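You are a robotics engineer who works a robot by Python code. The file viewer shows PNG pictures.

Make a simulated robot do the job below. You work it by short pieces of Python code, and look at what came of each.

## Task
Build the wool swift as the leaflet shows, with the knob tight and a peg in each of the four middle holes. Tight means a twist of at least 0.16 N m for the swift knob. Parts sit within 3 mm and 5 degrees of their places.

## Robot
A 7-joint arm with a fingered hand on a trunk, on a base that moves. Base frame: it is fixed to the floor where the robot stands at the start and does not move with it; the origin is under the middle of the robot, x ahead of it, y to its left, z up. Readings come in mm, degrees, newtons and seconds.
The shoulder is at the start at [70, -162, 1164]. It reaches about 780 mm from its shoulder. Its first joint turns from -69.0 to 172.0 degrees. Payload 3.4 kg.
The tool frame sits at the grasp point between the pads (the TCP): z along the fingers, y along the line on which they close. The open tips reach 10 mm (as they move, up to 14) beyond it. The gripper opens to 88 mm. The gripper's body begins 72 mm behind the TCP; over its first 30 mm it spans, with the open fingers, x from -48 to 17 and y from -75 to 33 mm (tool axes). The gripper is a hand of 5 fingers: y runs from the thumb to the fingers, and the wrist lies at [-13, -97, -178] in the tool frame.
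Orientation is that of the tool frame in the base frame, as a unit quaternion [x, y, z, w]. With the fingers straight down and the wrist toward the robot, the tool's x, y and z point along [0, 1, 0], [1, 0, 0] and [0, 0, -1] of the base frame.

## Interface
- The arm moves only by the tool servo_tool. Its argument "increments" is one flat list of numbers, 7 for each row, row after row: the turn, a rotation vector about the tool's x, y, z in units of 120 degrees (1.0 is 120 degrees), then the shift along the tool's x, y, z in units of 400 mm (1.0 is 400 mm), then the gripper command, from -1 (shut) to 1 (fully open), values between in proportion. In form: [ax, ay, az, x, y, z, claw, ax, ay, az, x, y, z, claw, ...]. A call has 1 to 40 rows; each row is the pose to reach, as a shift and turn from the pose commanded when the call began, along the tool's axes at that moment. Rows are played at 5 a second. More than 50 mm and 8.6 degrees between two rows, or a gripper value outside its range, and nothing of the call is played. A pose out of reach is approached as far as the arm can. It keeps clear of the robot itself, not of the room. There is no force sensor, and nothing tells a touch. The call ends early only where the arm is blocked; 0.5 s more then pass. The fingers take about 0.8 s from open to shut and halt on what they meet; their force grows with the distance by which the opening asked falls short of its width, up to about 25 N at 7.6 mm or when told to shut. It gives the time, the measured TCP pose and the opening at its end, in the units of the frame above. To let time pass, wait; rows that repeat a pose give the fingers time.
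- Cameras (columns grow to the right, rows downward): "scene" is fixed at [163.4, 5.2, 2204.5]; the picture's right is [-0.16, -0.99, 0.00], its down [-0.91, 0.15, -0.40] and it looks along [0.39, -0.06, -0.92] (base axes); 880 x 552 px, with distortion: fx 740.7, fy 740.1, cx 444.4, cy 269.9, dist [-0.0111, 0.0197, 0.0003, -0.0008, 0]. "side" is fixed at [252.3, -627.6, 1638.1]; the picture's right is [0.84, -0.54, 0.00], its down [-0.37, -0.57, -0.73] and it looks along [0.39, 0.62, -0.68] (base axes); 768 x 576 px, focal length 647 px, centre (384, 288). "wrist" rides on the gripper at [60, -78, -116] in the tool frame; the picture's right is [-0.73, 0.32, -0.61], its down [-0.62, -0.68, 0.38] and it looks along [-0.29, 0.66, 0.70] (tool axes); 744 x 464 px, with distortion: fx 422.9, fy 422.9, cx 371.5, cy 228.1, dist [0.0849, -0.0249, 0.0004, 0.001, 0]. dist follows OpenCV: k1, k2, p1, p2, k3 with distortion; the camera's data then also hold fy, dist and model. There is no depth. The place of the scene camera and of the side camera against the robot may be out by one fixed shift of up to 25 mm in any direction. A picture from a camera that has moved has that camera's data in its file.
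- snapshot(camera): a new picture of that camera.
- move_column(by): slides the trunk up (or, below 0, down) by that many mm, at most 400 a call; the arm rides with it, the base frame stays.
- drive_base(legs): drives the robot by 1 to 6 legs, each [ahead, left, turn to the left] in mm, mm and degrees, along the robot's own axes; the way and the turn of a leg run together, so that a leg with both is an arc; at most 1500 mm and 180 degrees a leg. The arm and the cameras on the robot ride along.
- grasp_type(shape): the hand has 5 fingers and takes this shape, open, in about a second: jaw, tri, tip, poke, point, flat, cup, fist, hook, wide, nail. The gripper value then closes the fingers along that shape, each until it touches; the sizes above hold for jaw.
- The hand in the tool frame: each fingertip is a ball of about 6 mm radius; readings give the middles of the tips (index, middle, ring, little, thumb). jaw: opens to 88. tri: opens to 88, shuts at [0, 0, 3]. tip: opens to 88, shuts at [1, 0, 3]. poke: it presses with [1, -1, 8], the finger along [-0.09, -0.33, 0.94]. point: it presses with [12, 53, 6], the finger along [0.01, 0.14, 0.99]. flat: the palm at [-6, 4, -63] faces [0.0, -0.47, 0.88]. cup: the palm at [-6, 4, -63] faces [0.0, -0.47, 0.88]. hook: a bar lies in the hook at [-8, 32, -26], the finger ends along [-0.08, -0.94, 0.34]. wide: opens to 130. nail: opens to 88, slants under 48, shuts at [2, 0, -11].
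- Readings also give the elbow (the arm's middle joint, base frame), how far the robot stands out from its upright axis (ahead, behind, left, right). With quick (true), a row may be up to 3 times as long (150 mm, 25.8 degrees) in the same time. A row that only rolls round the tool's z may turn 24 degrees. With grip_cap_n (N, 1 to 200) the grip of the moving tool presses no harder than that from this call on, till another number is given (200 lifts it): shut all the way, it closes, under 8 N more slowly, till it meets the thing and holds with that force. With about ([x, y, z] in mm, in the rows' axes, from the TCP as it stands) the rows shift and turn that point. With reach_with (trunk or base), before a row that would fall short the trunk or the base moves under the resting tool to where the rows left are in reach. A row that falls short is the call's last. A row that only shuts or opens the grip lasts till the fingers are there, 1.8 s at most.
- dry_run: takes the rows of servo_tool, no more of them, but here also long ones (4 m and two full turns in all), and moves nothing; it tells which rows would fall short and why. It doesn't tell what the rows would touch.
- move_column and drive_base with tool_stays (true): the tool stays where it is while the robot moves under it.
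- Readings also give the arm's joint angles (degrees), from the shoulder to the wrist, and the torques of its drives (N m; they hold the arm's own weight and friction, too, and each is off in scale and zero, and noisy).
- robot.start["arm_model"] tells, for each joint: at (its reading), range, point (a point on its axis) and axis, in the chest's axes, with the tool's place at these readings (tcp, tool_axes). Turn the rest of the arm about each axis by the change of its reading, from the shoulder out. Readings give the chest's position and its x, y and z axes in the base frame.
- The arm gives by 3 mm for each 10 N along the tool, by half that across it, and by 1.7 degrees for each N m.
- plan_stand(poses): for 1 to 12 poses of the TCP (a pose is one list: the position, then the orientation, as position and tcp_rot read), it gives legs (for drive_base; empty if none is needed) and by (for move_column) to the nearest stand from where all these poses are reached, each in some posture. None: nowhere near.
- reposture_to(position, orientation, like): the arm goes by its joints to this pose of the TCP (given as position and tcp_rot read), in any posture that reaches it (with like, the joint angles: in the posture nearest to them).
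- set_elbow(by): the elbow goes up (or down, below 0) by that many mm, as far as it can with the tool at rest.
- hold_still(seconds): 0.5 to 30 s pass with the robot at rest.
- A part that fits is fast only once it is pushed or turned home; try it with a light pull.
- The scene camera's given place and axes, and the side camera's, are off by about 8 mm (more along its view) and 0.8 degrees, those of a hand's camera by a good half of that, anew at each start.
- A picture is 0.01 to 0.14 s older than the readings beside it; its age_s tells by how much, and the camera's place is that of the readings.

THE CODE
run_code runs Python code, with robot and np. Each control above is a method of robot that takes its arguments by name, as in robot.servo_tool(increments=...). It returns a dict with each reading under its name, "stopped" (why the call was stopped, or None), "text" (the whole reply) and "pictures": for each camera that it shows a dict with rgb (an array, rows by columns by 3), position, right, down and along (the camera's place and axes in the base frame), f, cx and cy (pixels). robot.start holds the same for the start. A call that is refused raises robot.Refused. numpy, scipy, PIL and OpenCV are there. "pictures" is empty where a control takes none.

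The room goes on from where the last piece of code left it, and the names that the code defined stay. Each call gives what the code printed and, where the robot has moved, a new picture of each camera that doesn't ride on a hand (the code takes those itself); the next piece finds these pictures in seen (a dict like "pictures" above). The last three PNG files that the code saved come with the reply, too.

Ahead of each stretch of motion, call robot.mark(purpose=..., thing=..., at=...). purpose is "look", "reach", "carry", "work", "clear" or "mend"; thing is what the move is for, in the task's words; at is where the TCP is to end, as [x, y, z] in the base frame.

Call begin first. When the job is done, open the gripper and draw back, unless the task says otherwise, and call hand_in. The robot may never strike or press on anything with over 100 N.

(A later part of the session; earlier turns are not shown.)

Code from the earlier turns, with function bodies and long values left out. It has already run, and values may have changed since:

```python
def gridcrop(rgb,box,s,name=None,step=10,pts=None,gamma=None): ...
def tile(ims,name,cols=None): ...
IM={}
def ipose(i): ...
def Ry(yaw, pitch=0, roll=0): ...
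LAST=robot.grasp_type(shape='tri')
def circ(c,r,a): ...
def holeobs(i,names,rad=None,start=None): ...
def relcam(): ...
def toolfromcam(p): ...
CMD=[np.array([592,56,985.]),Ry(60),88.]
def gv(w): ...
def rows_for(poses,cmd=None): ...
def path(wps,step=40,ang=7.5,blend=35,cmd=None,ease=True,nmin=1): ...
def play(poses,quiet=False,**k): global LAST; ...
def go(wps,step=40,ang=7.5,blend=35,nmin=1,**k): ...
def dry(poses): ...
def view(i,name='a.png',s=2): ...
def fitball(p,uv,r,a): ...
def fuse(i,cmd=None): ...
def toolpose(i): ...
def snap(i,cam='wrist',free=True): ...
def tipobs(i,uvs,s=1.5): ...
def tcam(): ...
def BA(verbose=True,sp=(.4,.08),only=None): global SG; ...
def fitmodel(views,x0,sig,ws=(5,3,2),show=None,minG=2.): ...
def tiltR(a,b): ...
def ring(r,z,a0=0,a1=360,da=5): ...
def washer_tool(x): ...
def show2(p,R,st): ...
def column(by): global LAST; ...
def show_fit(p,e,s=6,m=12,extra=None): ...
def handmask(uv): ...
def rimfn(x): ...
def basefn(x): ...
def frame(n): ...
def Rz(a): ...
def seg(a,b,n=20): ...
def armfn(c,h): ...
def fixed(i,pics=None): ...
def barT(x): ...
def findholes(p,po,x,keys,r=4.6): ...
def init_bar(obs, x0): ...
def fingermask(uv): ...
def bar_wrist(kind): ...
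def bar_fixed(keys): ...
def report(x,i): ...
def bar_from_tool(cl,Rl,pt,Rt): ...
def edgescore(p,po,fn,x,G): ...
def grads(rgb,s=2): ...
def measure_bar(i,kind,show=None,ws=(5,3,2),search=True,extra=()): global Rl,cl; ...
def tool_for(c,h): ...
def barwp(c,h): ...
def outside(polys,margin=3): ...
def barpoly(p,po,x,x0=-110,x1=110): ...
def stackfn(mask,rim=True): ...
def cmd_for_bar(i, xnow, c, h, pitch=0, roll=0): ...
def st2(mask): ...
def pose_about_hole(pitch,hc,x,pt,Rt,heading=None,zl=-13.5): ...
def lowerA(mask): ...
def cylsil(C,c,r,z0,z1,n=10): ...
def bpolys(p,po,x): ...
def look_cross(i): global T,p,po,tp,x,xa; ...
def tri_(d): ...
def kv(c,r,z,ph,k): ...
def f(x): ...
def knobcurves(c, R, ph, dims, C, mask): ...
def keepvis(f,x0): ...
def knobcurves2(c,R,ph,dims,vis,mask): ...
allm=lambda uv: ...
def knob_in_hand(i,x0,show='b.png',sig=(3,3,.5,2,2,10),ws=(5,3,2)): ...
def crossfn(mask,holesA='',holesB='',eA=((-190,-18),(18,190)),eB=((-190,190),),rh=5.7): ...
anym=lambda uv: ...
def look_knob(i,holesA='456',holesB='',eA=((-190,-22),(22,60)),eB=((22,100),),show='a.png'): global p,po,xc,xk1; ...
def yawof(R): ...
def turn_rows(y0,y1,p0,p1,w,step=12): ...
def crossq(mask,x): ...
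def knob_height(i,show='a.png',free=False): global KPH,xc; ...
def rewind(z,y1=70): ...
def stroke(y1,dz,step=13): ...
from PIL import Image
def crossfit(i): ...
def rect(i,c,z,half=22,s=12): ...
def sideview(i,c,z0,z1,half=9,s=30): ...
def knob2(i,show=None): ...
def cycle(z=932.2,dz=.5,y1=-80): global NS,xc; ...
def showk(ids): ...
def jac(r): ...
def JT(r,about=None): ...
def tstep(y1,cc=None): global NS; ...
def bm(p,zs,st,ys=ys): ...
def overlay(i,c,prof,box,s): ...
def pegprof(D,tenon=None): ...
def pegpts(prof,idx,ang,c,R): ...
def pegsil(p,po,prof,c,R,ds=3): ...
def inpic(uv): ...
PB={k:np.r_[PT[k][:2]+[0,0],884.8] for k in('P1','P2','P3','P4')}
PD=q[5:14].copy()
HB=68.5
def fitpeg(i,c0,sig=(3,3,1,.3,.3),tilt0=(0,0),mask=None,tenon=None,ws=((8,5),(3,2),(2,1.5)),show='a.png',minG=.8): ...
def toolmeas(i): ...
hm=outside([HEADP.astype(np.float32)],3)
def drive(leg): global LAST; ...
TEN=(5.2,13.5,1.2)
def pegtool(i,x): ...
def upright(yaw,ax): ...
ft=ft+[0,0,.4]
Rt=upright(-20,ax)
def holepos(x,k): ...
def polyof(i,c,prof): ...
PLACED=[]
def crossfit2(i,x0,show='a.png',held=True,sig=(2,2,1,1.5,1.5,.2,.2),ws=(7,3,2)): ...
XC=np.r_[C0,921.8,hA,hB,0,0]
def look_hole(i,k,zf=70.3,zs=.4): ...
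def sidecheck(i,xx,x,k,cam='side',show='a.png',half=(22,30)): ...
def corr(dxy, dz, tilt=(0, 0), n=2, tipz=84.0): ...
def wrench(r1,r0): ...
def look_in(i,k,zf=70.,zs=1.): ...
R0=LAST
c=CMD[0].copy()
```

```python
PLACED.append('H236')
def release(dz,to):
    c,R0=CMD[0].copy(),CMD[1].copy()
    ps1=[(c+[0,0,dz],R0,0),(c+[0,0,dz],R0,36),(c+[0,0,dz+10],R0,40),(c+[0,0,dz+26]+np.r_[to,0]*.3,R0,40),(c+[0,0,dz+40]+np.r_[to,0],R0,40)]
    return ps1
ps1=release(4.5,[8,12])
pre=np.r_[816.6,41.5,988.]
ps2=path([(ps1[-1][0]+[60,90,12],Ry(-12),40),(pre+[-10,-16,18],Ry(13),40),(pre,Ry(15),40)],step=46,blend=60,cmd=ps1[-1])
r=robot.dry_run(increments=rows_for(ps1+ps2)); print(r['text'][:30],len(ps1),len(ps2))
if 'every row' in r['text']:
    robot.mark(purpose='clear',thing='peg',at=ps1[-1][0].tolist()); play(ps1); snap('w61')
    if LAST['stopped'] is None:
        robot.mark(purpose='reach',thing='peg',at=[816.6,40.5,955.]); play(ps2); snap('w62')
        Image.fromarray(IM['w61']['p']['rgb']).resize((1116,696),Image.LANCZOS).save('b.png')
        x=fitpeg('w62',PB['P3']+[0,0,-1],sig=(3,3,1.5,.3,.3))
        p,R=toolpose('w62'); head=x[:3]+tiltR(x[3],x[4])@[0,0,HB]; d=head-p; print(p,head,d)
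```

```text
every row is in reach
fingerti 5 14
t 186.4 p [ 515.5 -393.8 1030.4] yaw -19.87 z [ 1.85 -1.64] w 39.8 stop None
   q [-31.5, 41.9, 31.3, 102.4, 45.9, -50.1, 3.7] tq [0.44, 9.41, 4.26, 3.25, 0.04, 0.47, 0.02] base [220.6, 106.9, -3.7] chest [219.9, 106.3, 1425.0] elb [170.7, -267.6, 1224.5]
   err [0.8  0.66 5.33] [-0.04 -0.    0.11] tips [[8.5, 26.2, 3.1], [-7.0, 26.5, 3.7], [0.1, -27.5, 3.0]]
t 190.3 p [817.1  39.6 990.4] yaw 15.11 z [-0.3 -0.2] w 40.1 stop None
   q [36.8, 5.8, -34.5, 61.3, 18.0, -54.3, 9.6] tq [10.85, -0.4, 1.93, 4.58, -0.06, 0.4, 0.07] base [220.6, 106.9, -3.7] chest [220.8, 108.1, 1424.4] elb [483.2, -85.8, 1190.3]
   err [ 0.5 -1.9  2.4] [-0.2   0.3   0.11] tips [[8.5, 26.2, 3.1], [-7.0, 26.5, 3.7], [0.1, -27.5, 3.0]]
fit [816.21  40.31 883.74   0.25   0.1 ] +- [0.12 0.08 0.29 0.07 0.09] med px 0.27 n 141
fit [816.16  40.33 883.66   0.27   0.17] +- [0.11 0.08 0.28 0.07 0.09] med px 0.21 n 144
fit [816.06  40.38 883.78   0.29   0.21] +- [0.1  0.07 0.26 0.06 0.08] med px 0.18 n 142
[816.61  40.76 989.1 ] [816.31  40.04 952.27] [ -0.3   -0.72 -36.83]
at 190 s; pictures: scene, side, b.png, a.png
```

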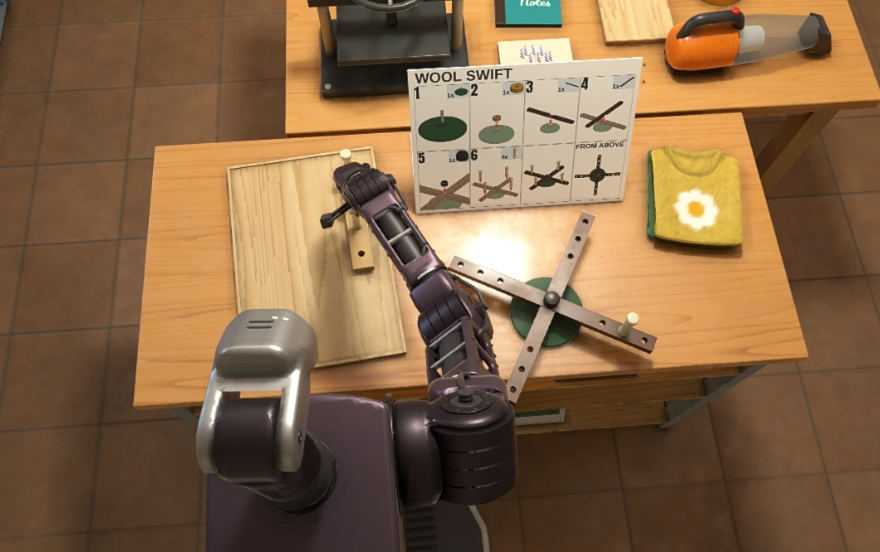

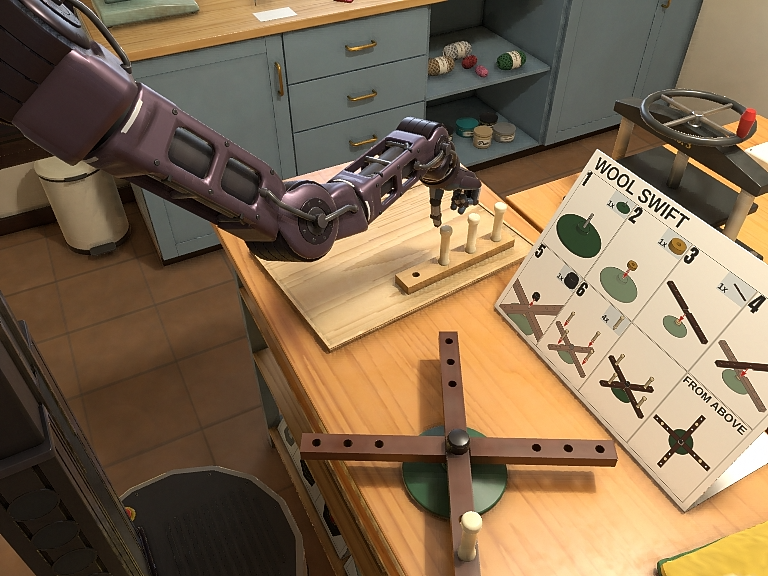

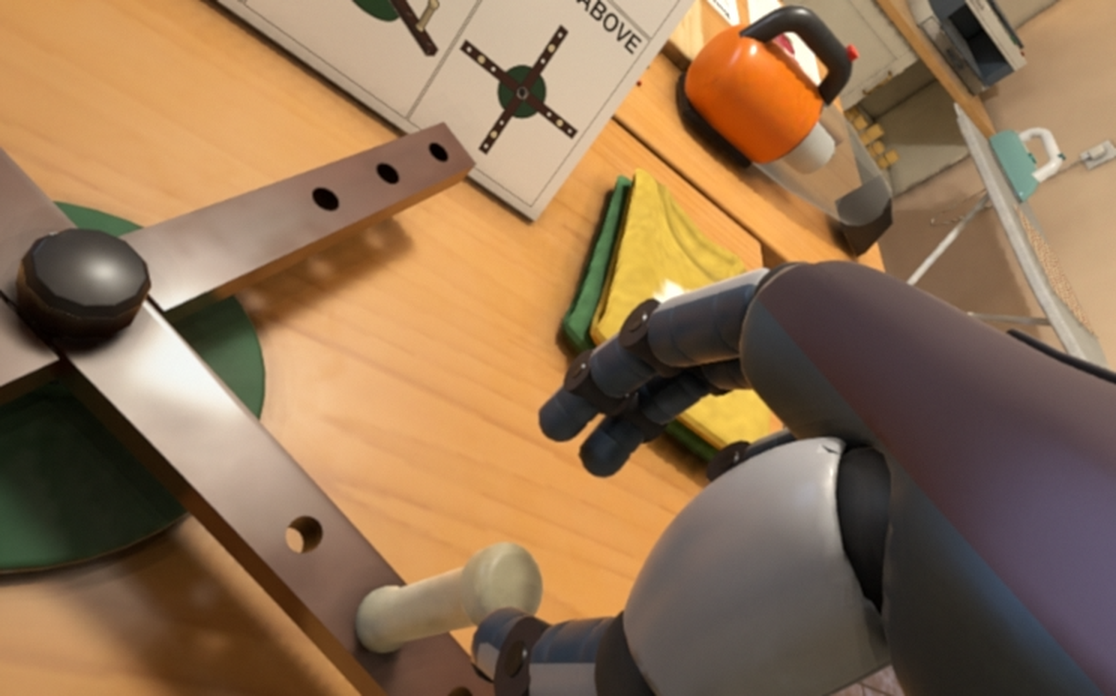

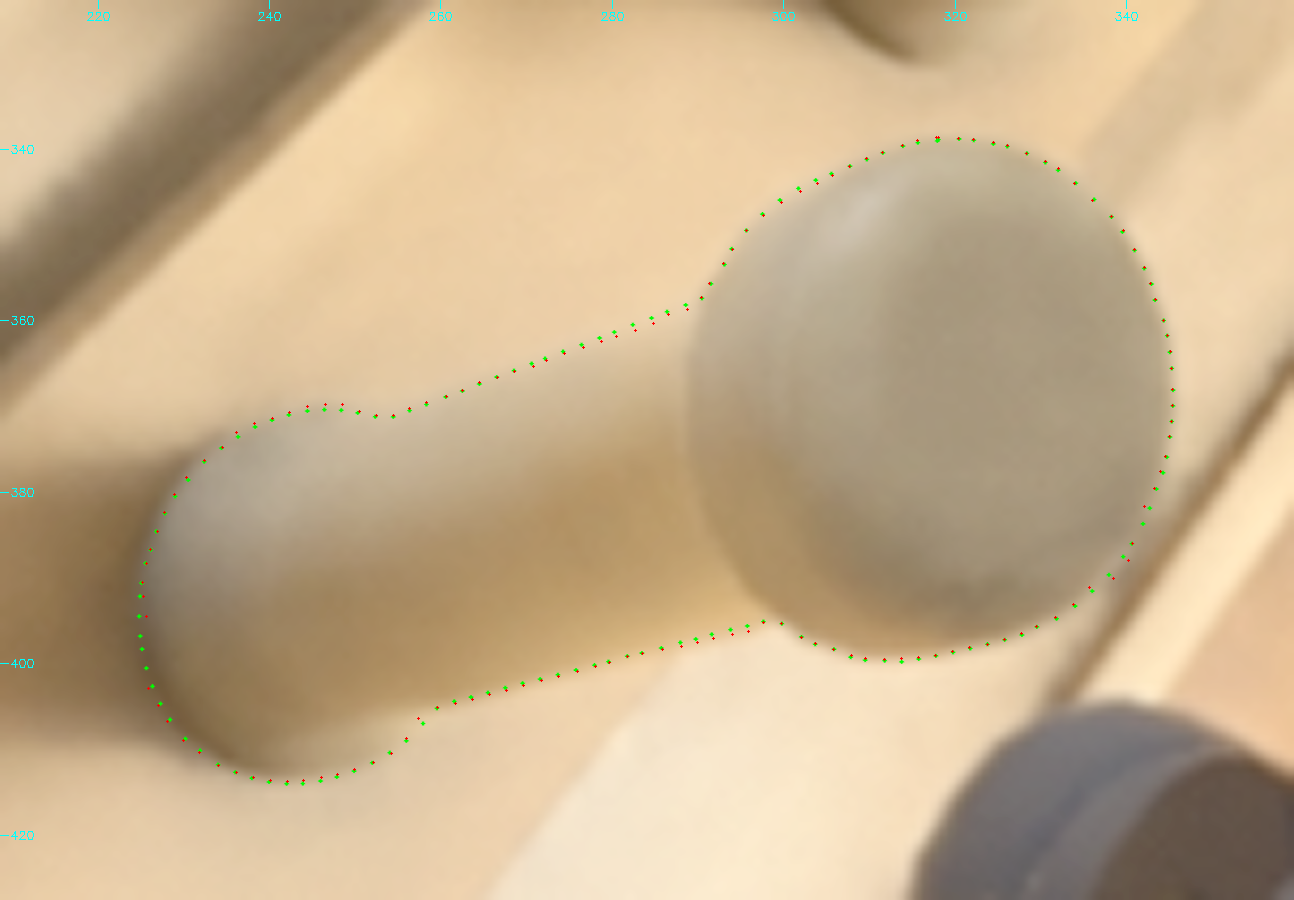

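```python
PLACED.pop()
p,R=toolpose('w61'); dz=p[2]-IM['w61']['r']['position'][2]; PLACED.append('H236')
x61=crossfit2('w61',XC+[0,0,dz,0,0,0,0],held=False,sig=(2,2,1,1.5,1.5,1,1),show=None); h=holepos(x61,'H236')
THUMB=outside([np.array([[312,440],[318,412],[340,404],[365,412],[420,410],[420,464],[312,464]],np.float32)],3)
y=fitpeg('w61',h,sig=(2,2,2,2,2),mask=THUMB,show='b.png'); print('foot-hole',y[:3]-h,y[3:])
XC[3:5]=x61[3:5]
def grab(i,d):
    tgt=CMD[0]+d+[0,0,2.7]-CMD[1]@[0,1.2,0]; print(tgt)
    assert np.abs(d[:2]).max()<5 and 33<-d[2]<41
    ps_=path([(tgt+[0,0,12],None,38),(tgt,None,34)],step=14,blend=6)+[(tgt,CMD[1],0)]
    play(ps_,grip_cap_n=14); snap(i,free=False)
grab('w63',d)
xg=fitpeg('w63',PB['P3'],sig=(3,3,1,1,1),mask=hm,show='a.png'); print('in tool',*pegtool('w63',xg))
```

```text
fit [ 587.68 -290.18  919.48  -34.75 -124.13   -0.39    0.07] +- [0.14 0.09 0.27 0.04 0.14 0.28 0.18] med px 0.19 n 187
fit [ 509.81 -405.46  922.54   -1.27   -1.23] +- [0.08 0.21 0.51 0.17 0.09] med px 0.27 n 128
fit [ 509.86 -405.58  922.16   -1.13   -1.16] +- [0.08 0.2  0.48 0.15 0.09] med px 0.25 n 127
fit [ 509.81 -405.41  922.44   -1.17   -1.19] +- [0.08 0.19 0.45 0.14 0.09] med px 0.17 n 126
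foot-hole [0.68 0.65 2.07] [-1.17 -1.19]
[815.14  40.47 953.87]
t 192.8 p [815.3  38.3 955.6] yaw 15.11 z [-0.3 -0.2] w 17.2 stop None
   q [36.7, 4.2, -34.8, 52.6, 18.2, -46.6, 7.7] tq [10.98, -0.81, 1.5, 4.14, 0.0, 0.45, 0.01] base [220.6, 106.9, -3.7] chest [220.8, 108.1, 1424.4] elb [479.9, -77.6, 1194.4]
   err [ 0.16 -2.17  1.73] [-0.2   0.3   0.11] tips [[8.5, 11.9, 2.8], [-7.3, 11.9, 2.9], [0.0, -17.7, 2.4]]
fit [816.07  39.57 886.     1.17  -1.61] +- [0.14 0.1  0.34 0.07 0.17] med px 0.35 n 138
fit [815.9   39.64 885.99   1.24  -1.45] +- [0.12 0.09 0.3  0.07 0.14] med px 0.30 n 141
fit [815.89  39.66 886.16   1.2   -1.56] +- [0.12 0.08 0.29 0.06 0.13] med px 0.22 n 138
in tool [ 1.46  1.21 69.63] [-0.02 -0.04 -1.  ]
at 193 s; pictures: scene, side, b.png, a.png
```

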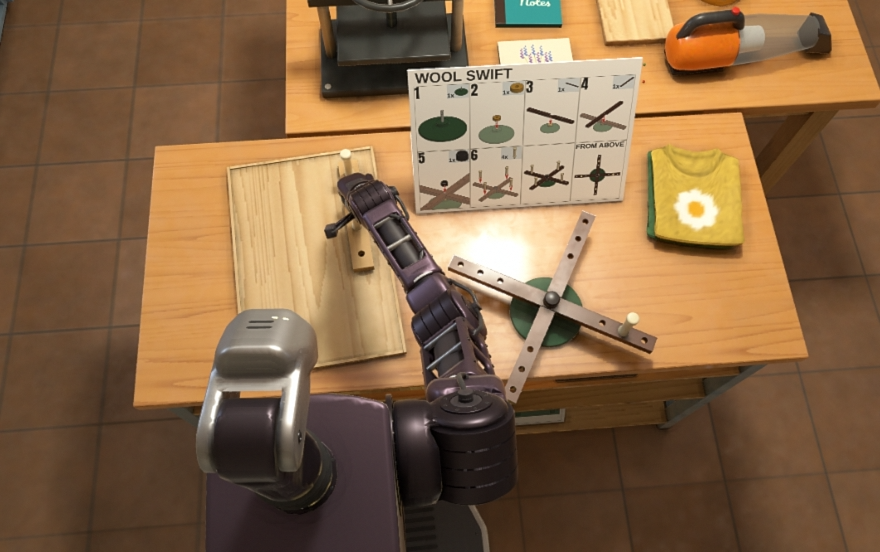

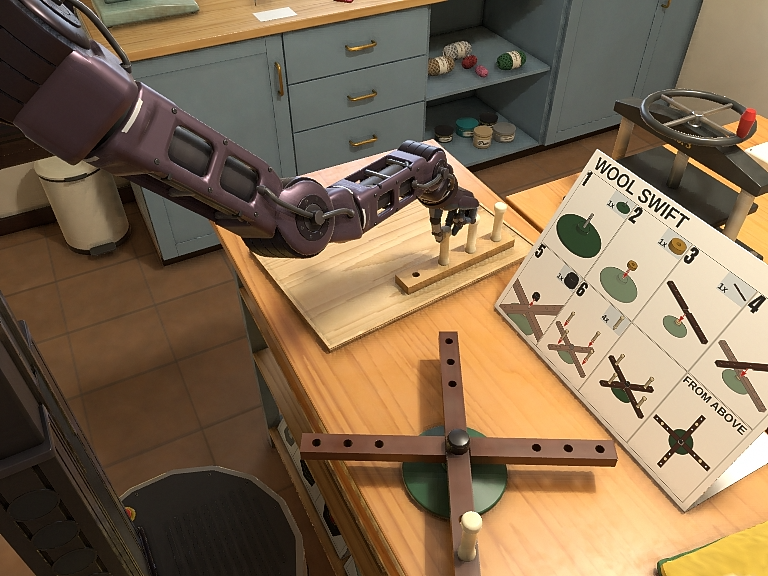

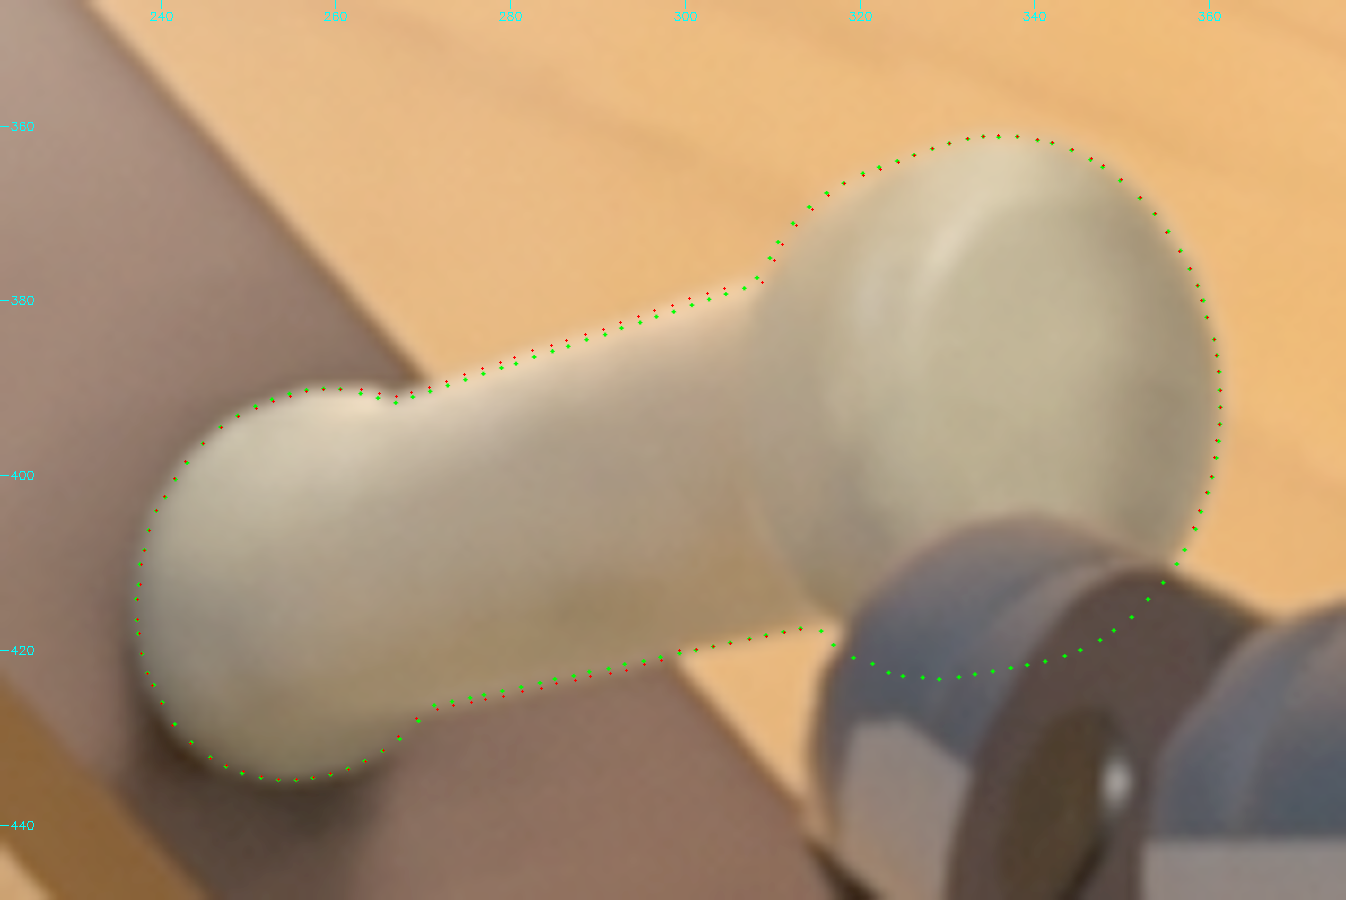

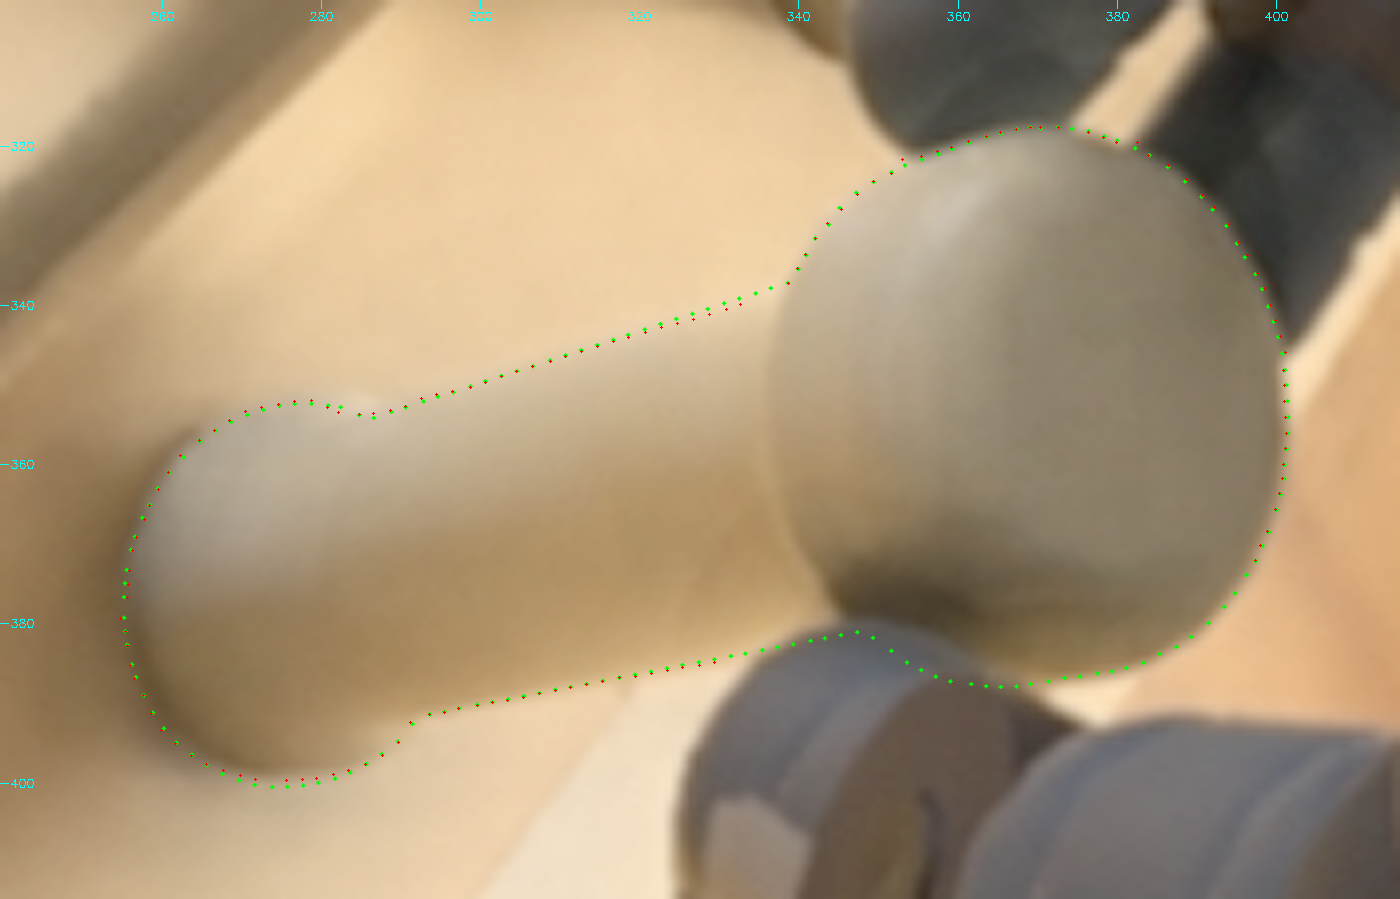

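```python
ft,ax=pegtool('w63',xg); ft[2]=70.3; ax=ax*[.6,.6,1]
def carry(k,yaw,mids,err=(0.5,-.5,2.8),hover=8):
    global Rt
    c=CMD[0].copy(); h=holepos(XC,k)
    Rt=upright(yaw,ax); tg=h+[0,0,hover]-Rt@(ft-ax*TEN[1])-np.array(err)
    ps_=[(c+[0,0,z],CMD[1],0) for z in(3,9,17,28)]
    u=tg[:2]-mids[-1][0][:2]; u/=np.linalg.norm(u)
    ps_+=path([(c+[-1,-1,52],None,0)]+[(np.array(m,float),upright(y,ax),0) for m,y in mids]+[(tg+np.r_[-5*u,20],Rt,0),(tg,Rt,0)],step=42,blend=40,cmd=ps_[-1])
    r=robot.dry_run(increments=rows_for(ps_)); print(r['text'][:200] if 'every row' not in r['text'] else 'ok',len(ps_)); print(np.array([a[0] for a in ps_]).round().tolist())
    return ps_,'every row' in r['text']
ps_,ok=carry('H145',45,[([760,0,1030],20),([540,-160,1034],40)])
if ok:
    robot.mark(purpose='carry',thing='peg',at=[*holepos(XC,'H145')[:2],992.])
    play(ps_); snap('w64')
    Image.fromarray(IM['w64']['p']['rgb']).resize((1488,928),Image.LANCZOS).save('c.png')
    xx,x,d=look_hole('w64','H145')
```

```text
ok 17
[[815.0, 40.0, 957.0], [815.0, 40.0, 963.0], [815.0, 40.0, 971.0], [815.0, 40.0, 982.0], [812.0, 38.0, 1001.0], [784.0, 18.0, 1019.0], [753.0, -5.0, 1028.0], [721.0, -29.0, 1031.0], [689.0, -52.0, 1031.0], [656.0, -75.0, 1032.0], [624.0, -99.0, 1032.0], [592.0, -122.0, 1033.0], [560.0, -145.0, 1034.0], [528.0, -169.0, 1033.0], [496.0, -192.0, 1031.0], [475.0, -208.0, 1024.0], [472.0, -211.0, 1011.0]]
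t 196.7 p [ 472.2 -212.1 1013. ] yaw 44.97 z [-0.98 -1.46] w 12.9 stop None
   q [-49.4, 94.9, -10.8, 117.5, 63.6, -2.0, -10.4] tq [3.19, 6.53, 2.68, 1.08, -0.02, 0.48, -0.02] base [220.7, 107.0, -3.7] chest [220.3, 106.7, 1419.6] elb [294.1, -368.8, 1410.2]
   err [ 0.62 -1.34  2.19] [-0.13  0.45 -0.03] tips [[7.4, 10.6, 3.0], [-6.9, 11.1, 2.9], [1.1, -14.8, 2.1]]
fit [ 586.6  -289.57  920.56  -34.69 -124.13    0.11    0.02] +- [0.13 0.14 0.35 0.07 1.5  0.18 0.19] med px 0.14 n 75
fit [ 470.28 -213.2   942.26   -1.42    1.09] +- [0.18 0.08 0.32 0.08 0.15] med px 0.73 n 112
fit [ 470.21 -213.09  942.52   -1.29    0.98] +- [0.15 0.05 0.27 0.06 0.12] med px 0.30 n 105
hole [ 471.48 -209.89  920.76] tip-hole [-1.51 -3.5   8.27] foot-hole [-1.28 -3.19 21.76] tilt [-1.29  0.98] in tool [ 0.58 -0.31 69.53] [-0.  0. -1.]
at 197 s; pictures: scene, side, c.png, a.png, b.png
```

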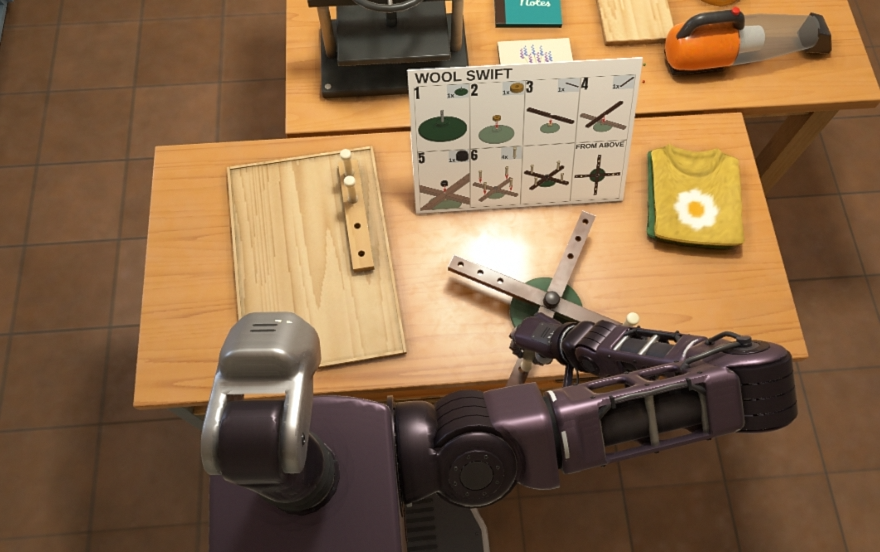

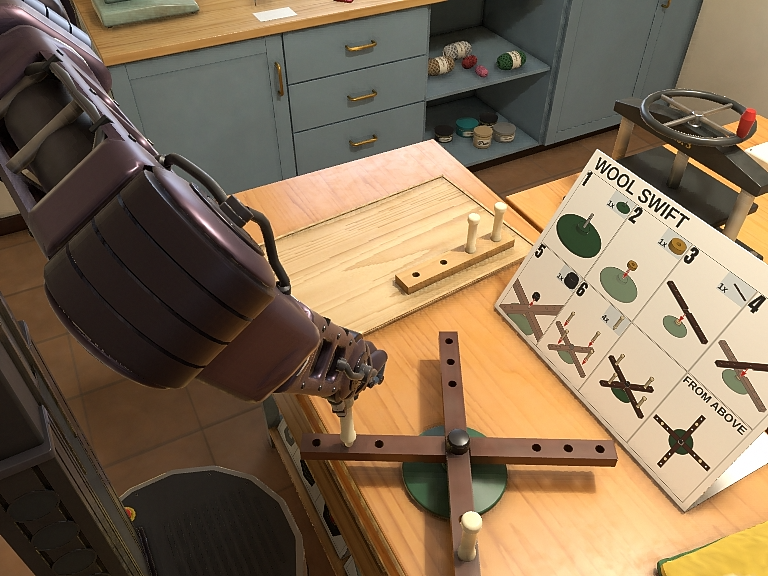

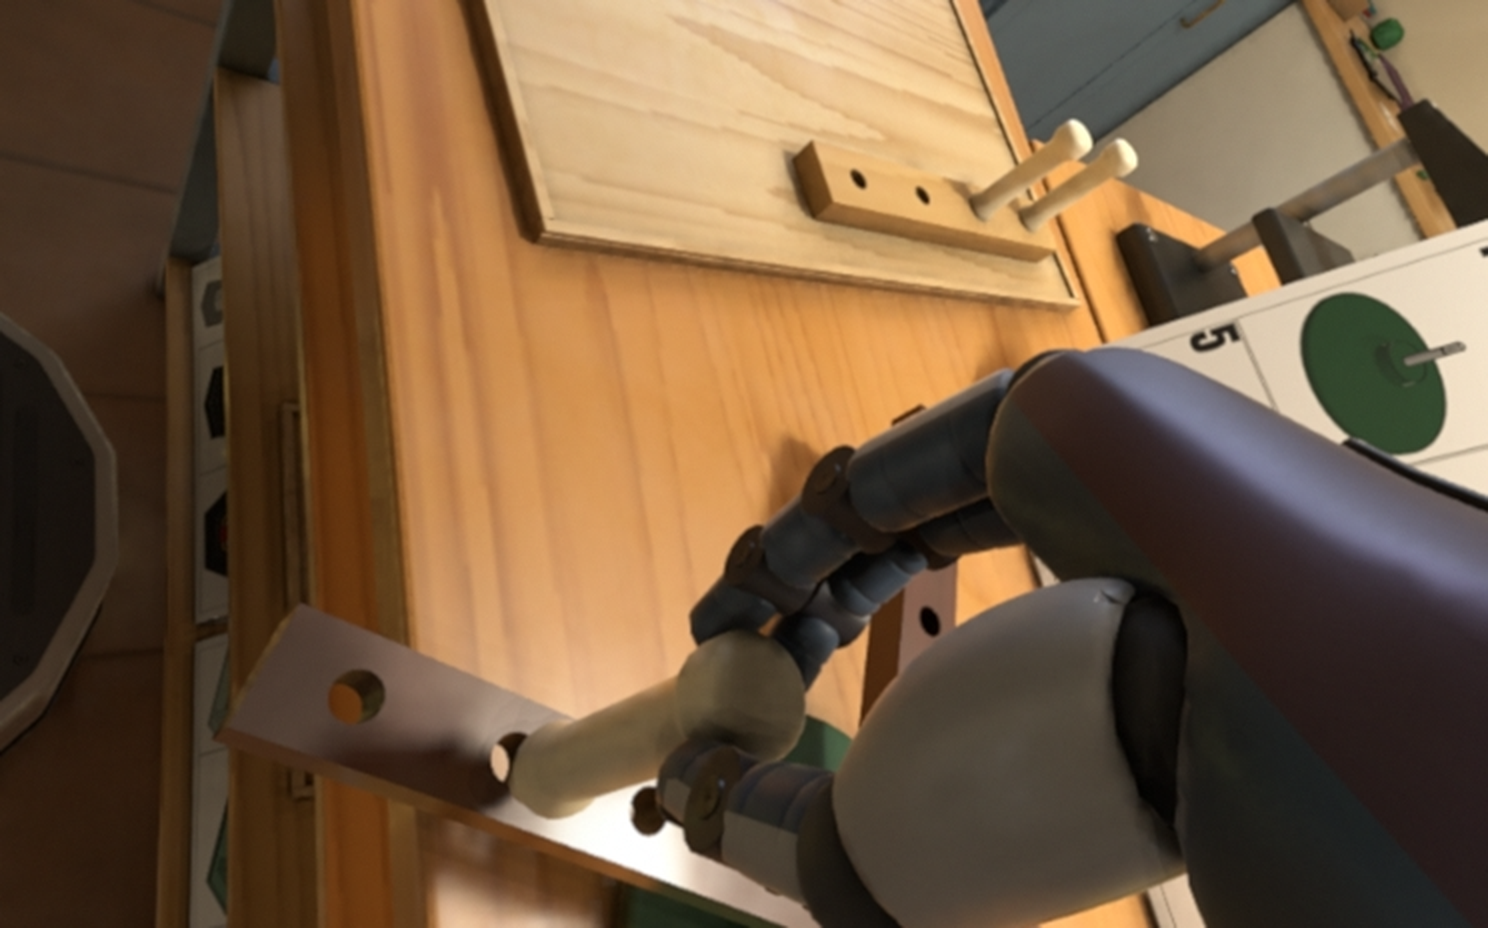

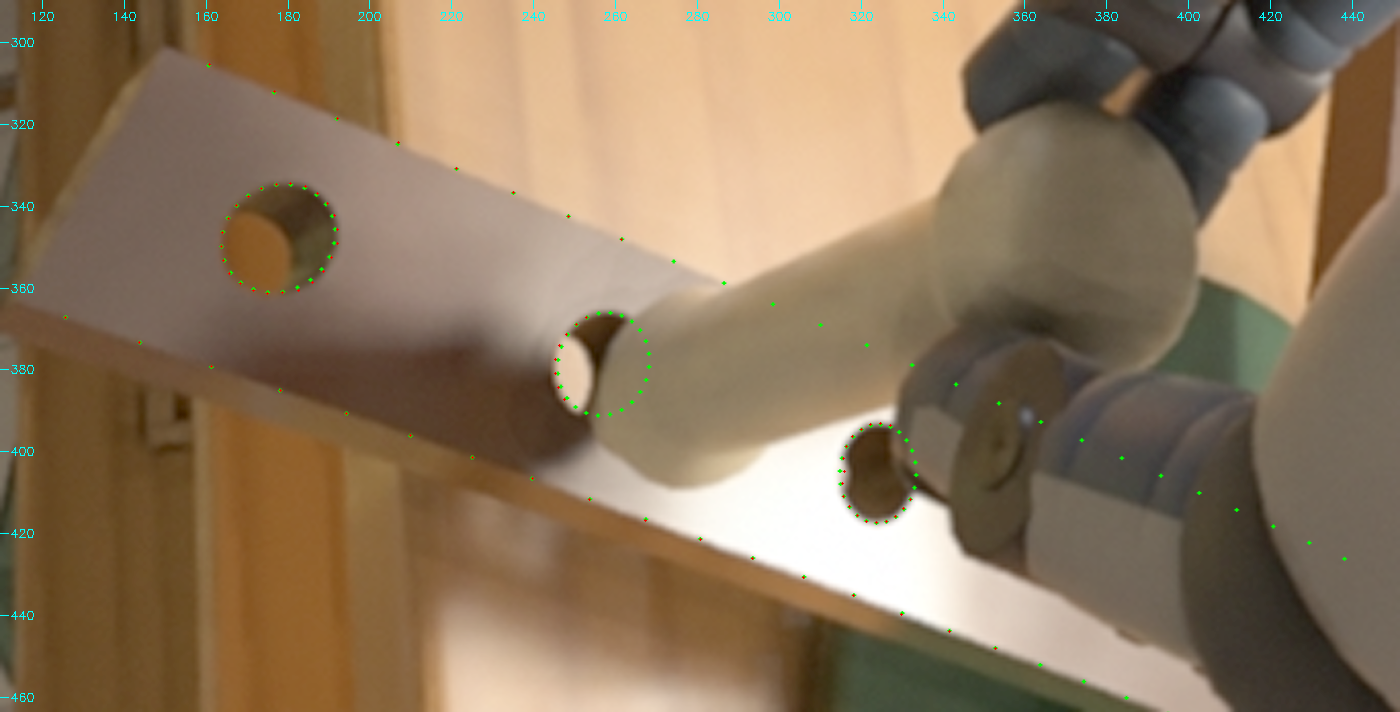

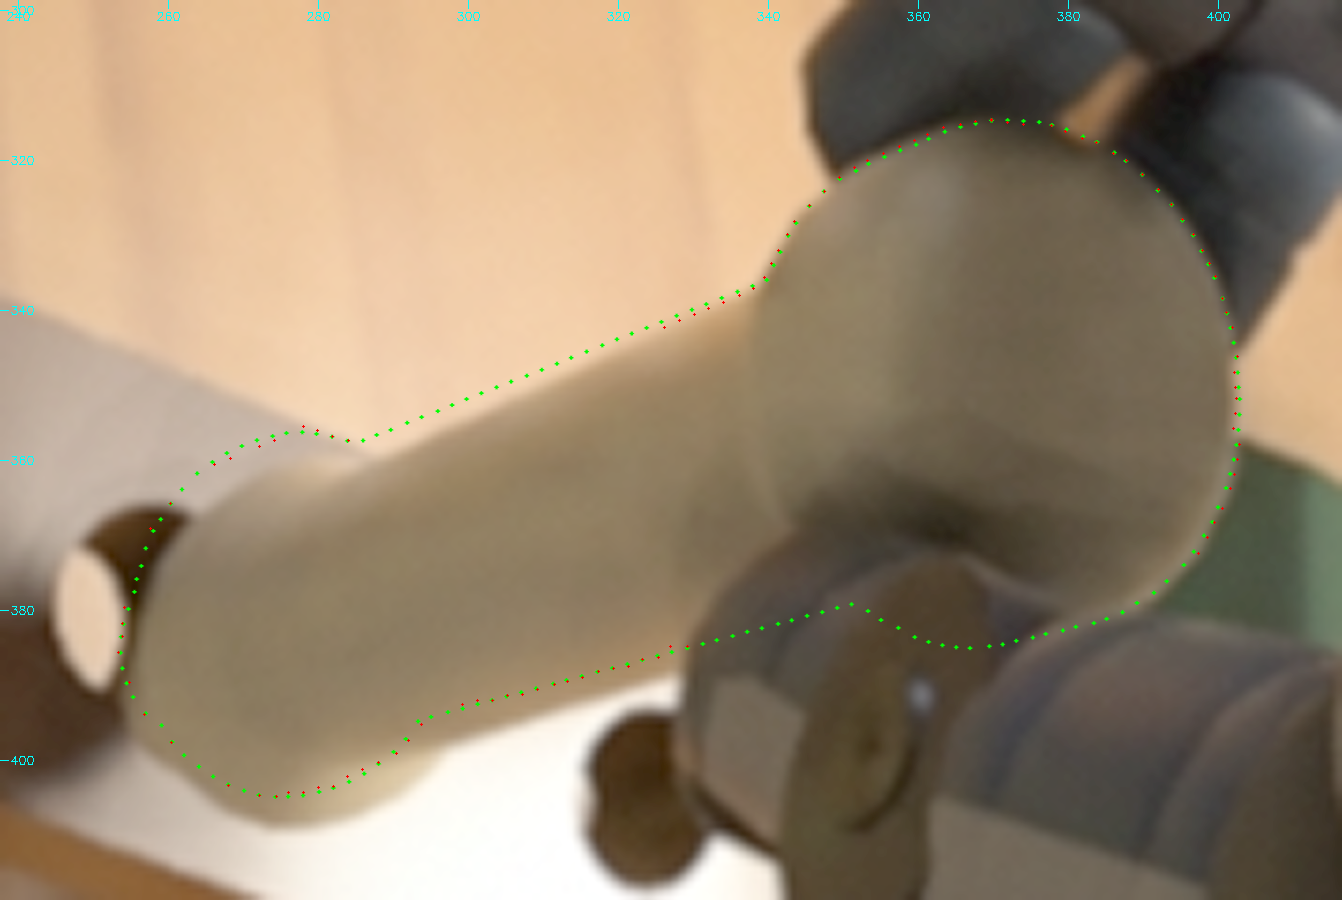

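```python
import io,contextlib
def fitheld(i,zf=70.3,zs=.4,tenon=TEN,show='b.png'):
    p,R=toolpose(i); P=IM[i]['p']; po=ipose(i); G=grads(P['rgb'],1.0); prof=pegprof(PD,tenon); cand=[]
    mk=lambda uv:inpic(uv)&hm(uv)
    for s in np.arange(-4.5,4.6,1.):
        f=np.r_[s*.72,s*.69,zf]; hd=np.array([0,.3,zf-HB]); a=R@(hd-f); a/=np.linalg.norm(a)
        b=io.StringIO()
        with contextlib.redirect_stdout(b):
            x=fitpeg(i,p+R@f,sig=(2,2,zs,2,2),tilt0=np.degrees([-a[1],a[0]]),mask=hm,tenon=tenon,ws=((4,3),(2,1.5)),show=None)
        I,A=pegsil(P,po,prof,x[:3],tiltR(x[3],x[4]),ds=2)
        cand.append((edgescore(P,po,lambda _:[(pegpts(prof,I,A,x[:3],tiltR(x[3],x[4])),{'mask':mk})],None,G),x))
    x=max(cand,key=lambda c:c[0])[1]
    return fitpeg(i,np.r_[x[:2],(p+R@[0,0,zf])[2]],sig=(2,2,zs,2,2),tilt0=x[3:],mask=hm,tenon=tenon,ws=((2.5,2),(2,1.5)),show=show)
def look_hole(i,k,zf=70.3,zs=.4):
    p,R=toolpose(i); dz=p[2]-IM[i]['r']['position'][2]
    xx=crossfit2(i,XC+[0,0,dz,0,0,0,0],sig=(2,2,1,1.5,1.5,.4,.4)); h=holepos(xx,k)
    x=fitheld(i,zf,zs); a=tiltR(x[3],x[4])[:,2]; t=x[:3]-a*TEN[1]
    print('hole',h,'tip-hole',t-h,'foot-hole',x[:3]-h,'tilt',x[3:],'in tool',*pegtool(i,x)); return xx,x,t-h
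xx,x,d=look_hole('w64','H145')
fixed('f64'); sidecheck('f64',xx,x,'H145',half=(30,20),show='c.png')
```

```text
fit [ 586.6  -289.52  920.41  -34.66 -124.13    0.32    0.01] +- [0.13 0.17 0.44 0.09 1.5  0.31 0.35] med px 0.13 n 75
fit [ 470.11 -215.1   942.57   -3.07    1.08] +- [0.15 0.04 0.29 0.06 0.14] med px 0.41 n 135
fit [ 470.07 -215.12  942.65   -3.07    1.05] +- [0.14 0.04 0.27 0.05 0.12] med px 0.31 n 141
hole [ 471.45 -209.9   920.87] tip-hole [-1.62 -5.95  8.3 ] foot-hole [-1.38 -5.22 21.77] tilt [-3.07  1.05] in tool [-0.76 -1.84 69.45] [ 0.02  0.02 -1.  ]
side right axis [ 0.84 -0.55 -0.  ] mm/px 1.3151678764685144
at 197 s; pictures: a.png, b.png, c.png
```

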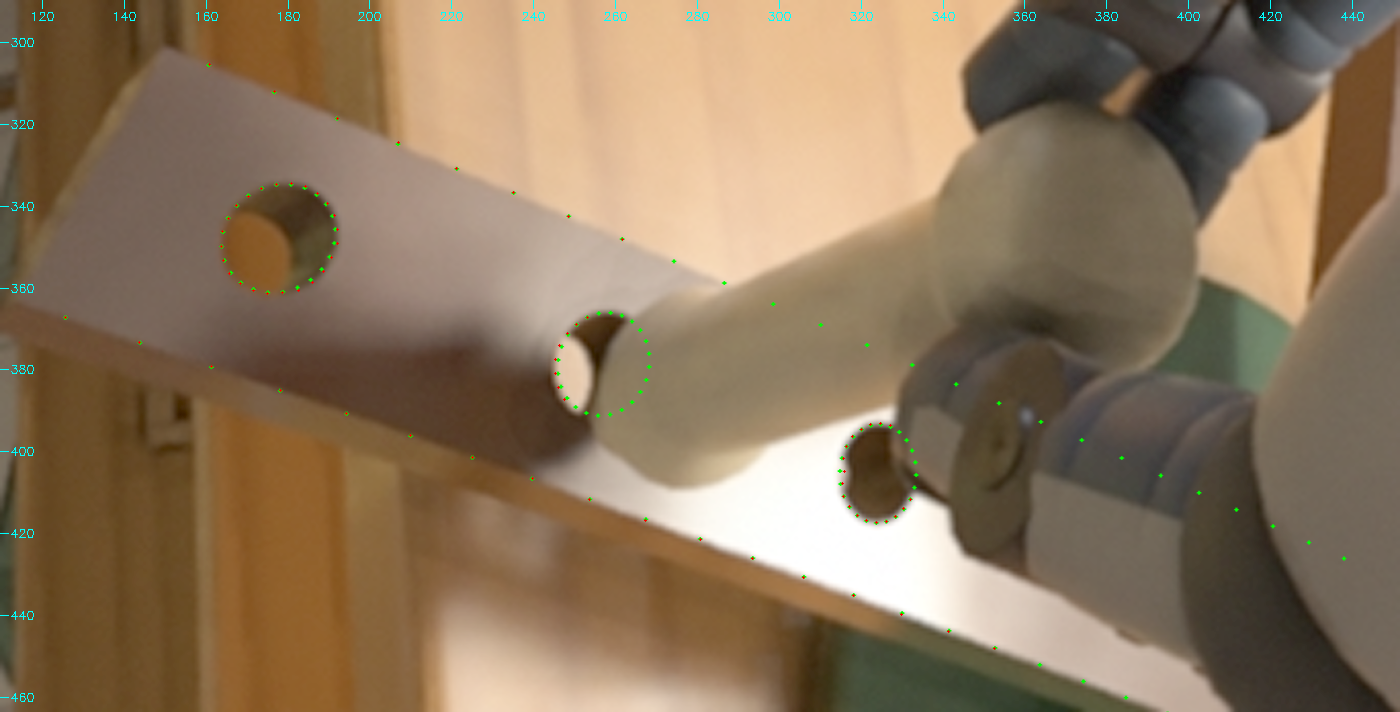

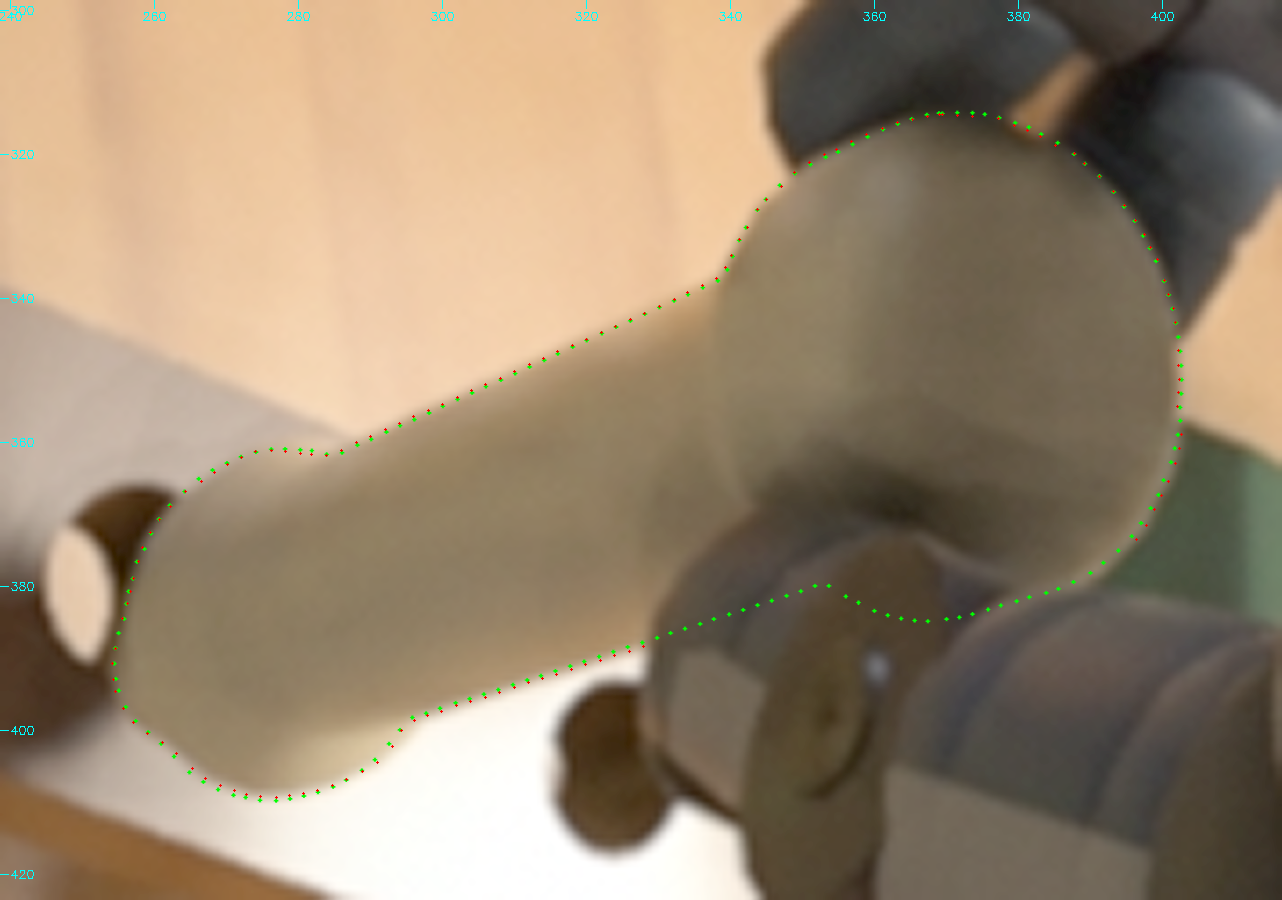

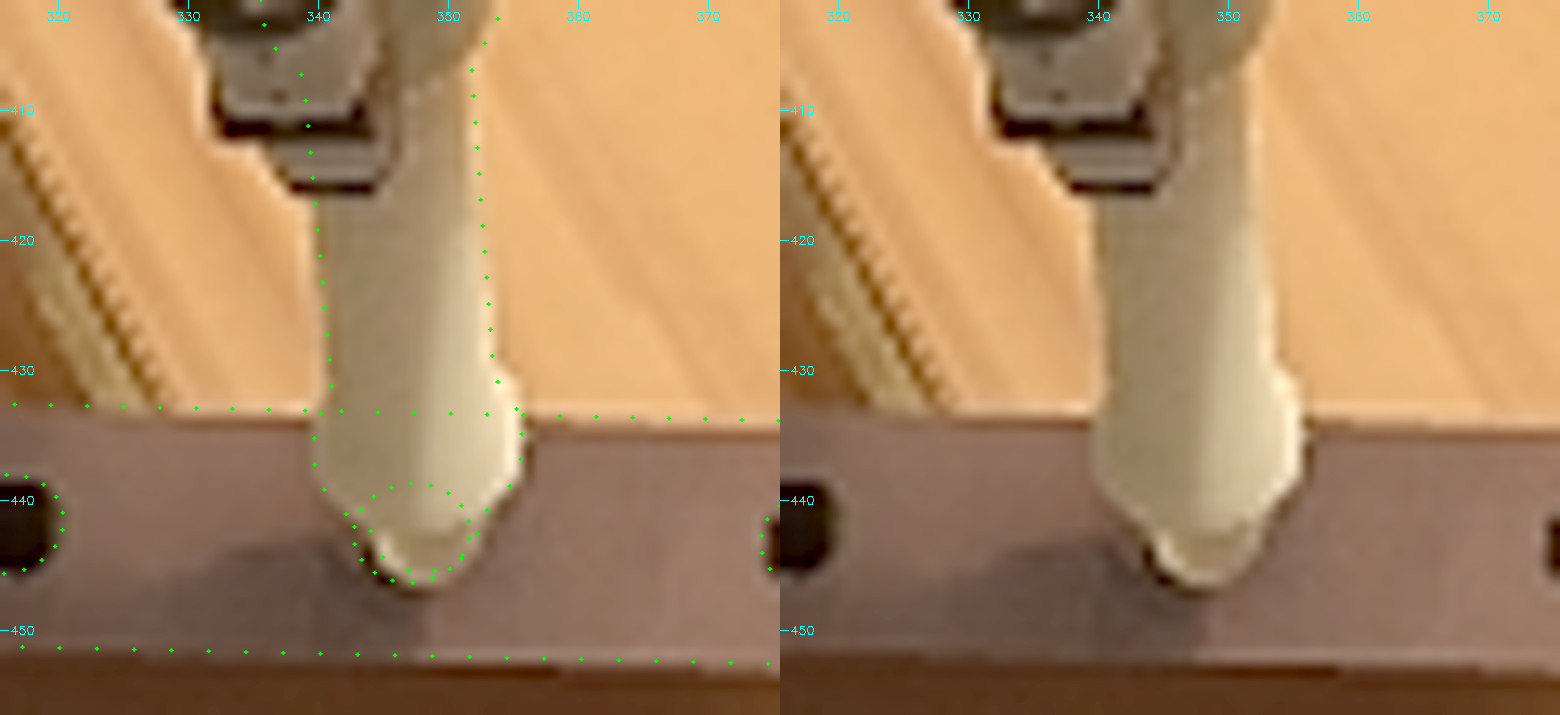

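```python
ft,ax=pegtool('w64',x)
play(corr([1.3,5.9],-5.3,(-3.0,.85),n=3)); snap('w65')
xx,x,d=look_hole('w65','H145')
```

```text
t 197.6 p [ 472.5 -210.5 1008.3] yaw 44.96 z [-0.06  1.64] w 12.9 stop None
   q [-62.4, 100.1, -3.6, 114.7, 64.6, 8.0, -8.2] tq [3.76, 5.49, 2.24, 0.79, 0.01, 0.45, 0.06] base [220.6, 106.9, -3.7] chest [220.1, 106.7, 1419.7] elb [318.3, -363.9, 1417.9]
   err [ 0.86 -1.24  2.8 ] [-0.03  0.39 -0.03] tips [[7.4, 10.6, 3.0], [-6.9, 11.1, 2.9], [1.1, -14.8, 2.1]]
fit [ 586.79 -289.4   920.07  -34.62 -124.13    0.38    0.12] +- [0.14 0.19 0.46 0.1  1.5  0.31 0.35] med px 0.19 n 68
fit [ 471.72 -209.89  936.68   -0.15    0.26] +- [0.15 0.04 0.29 0.06 0.12] med px 0.27 n 141
fit [ 471.52 -209.91  937.07   -0.13    0.17] +- [0.14 0.03 0.27 0.05 0.12] med px 0.24 n 140
hole [ 471.58 -209.87  920.84] tip-hole [-0.09 -0.07  2.73] foot-hole [-0.05 -0.04 16.23] tilt [-0.13  0.17] in tool [-0.99 -1.74 69.71] [ 0.02  0.02 -1.  ]
at 198 s; pictures: scene, side, a.png, b.png
```

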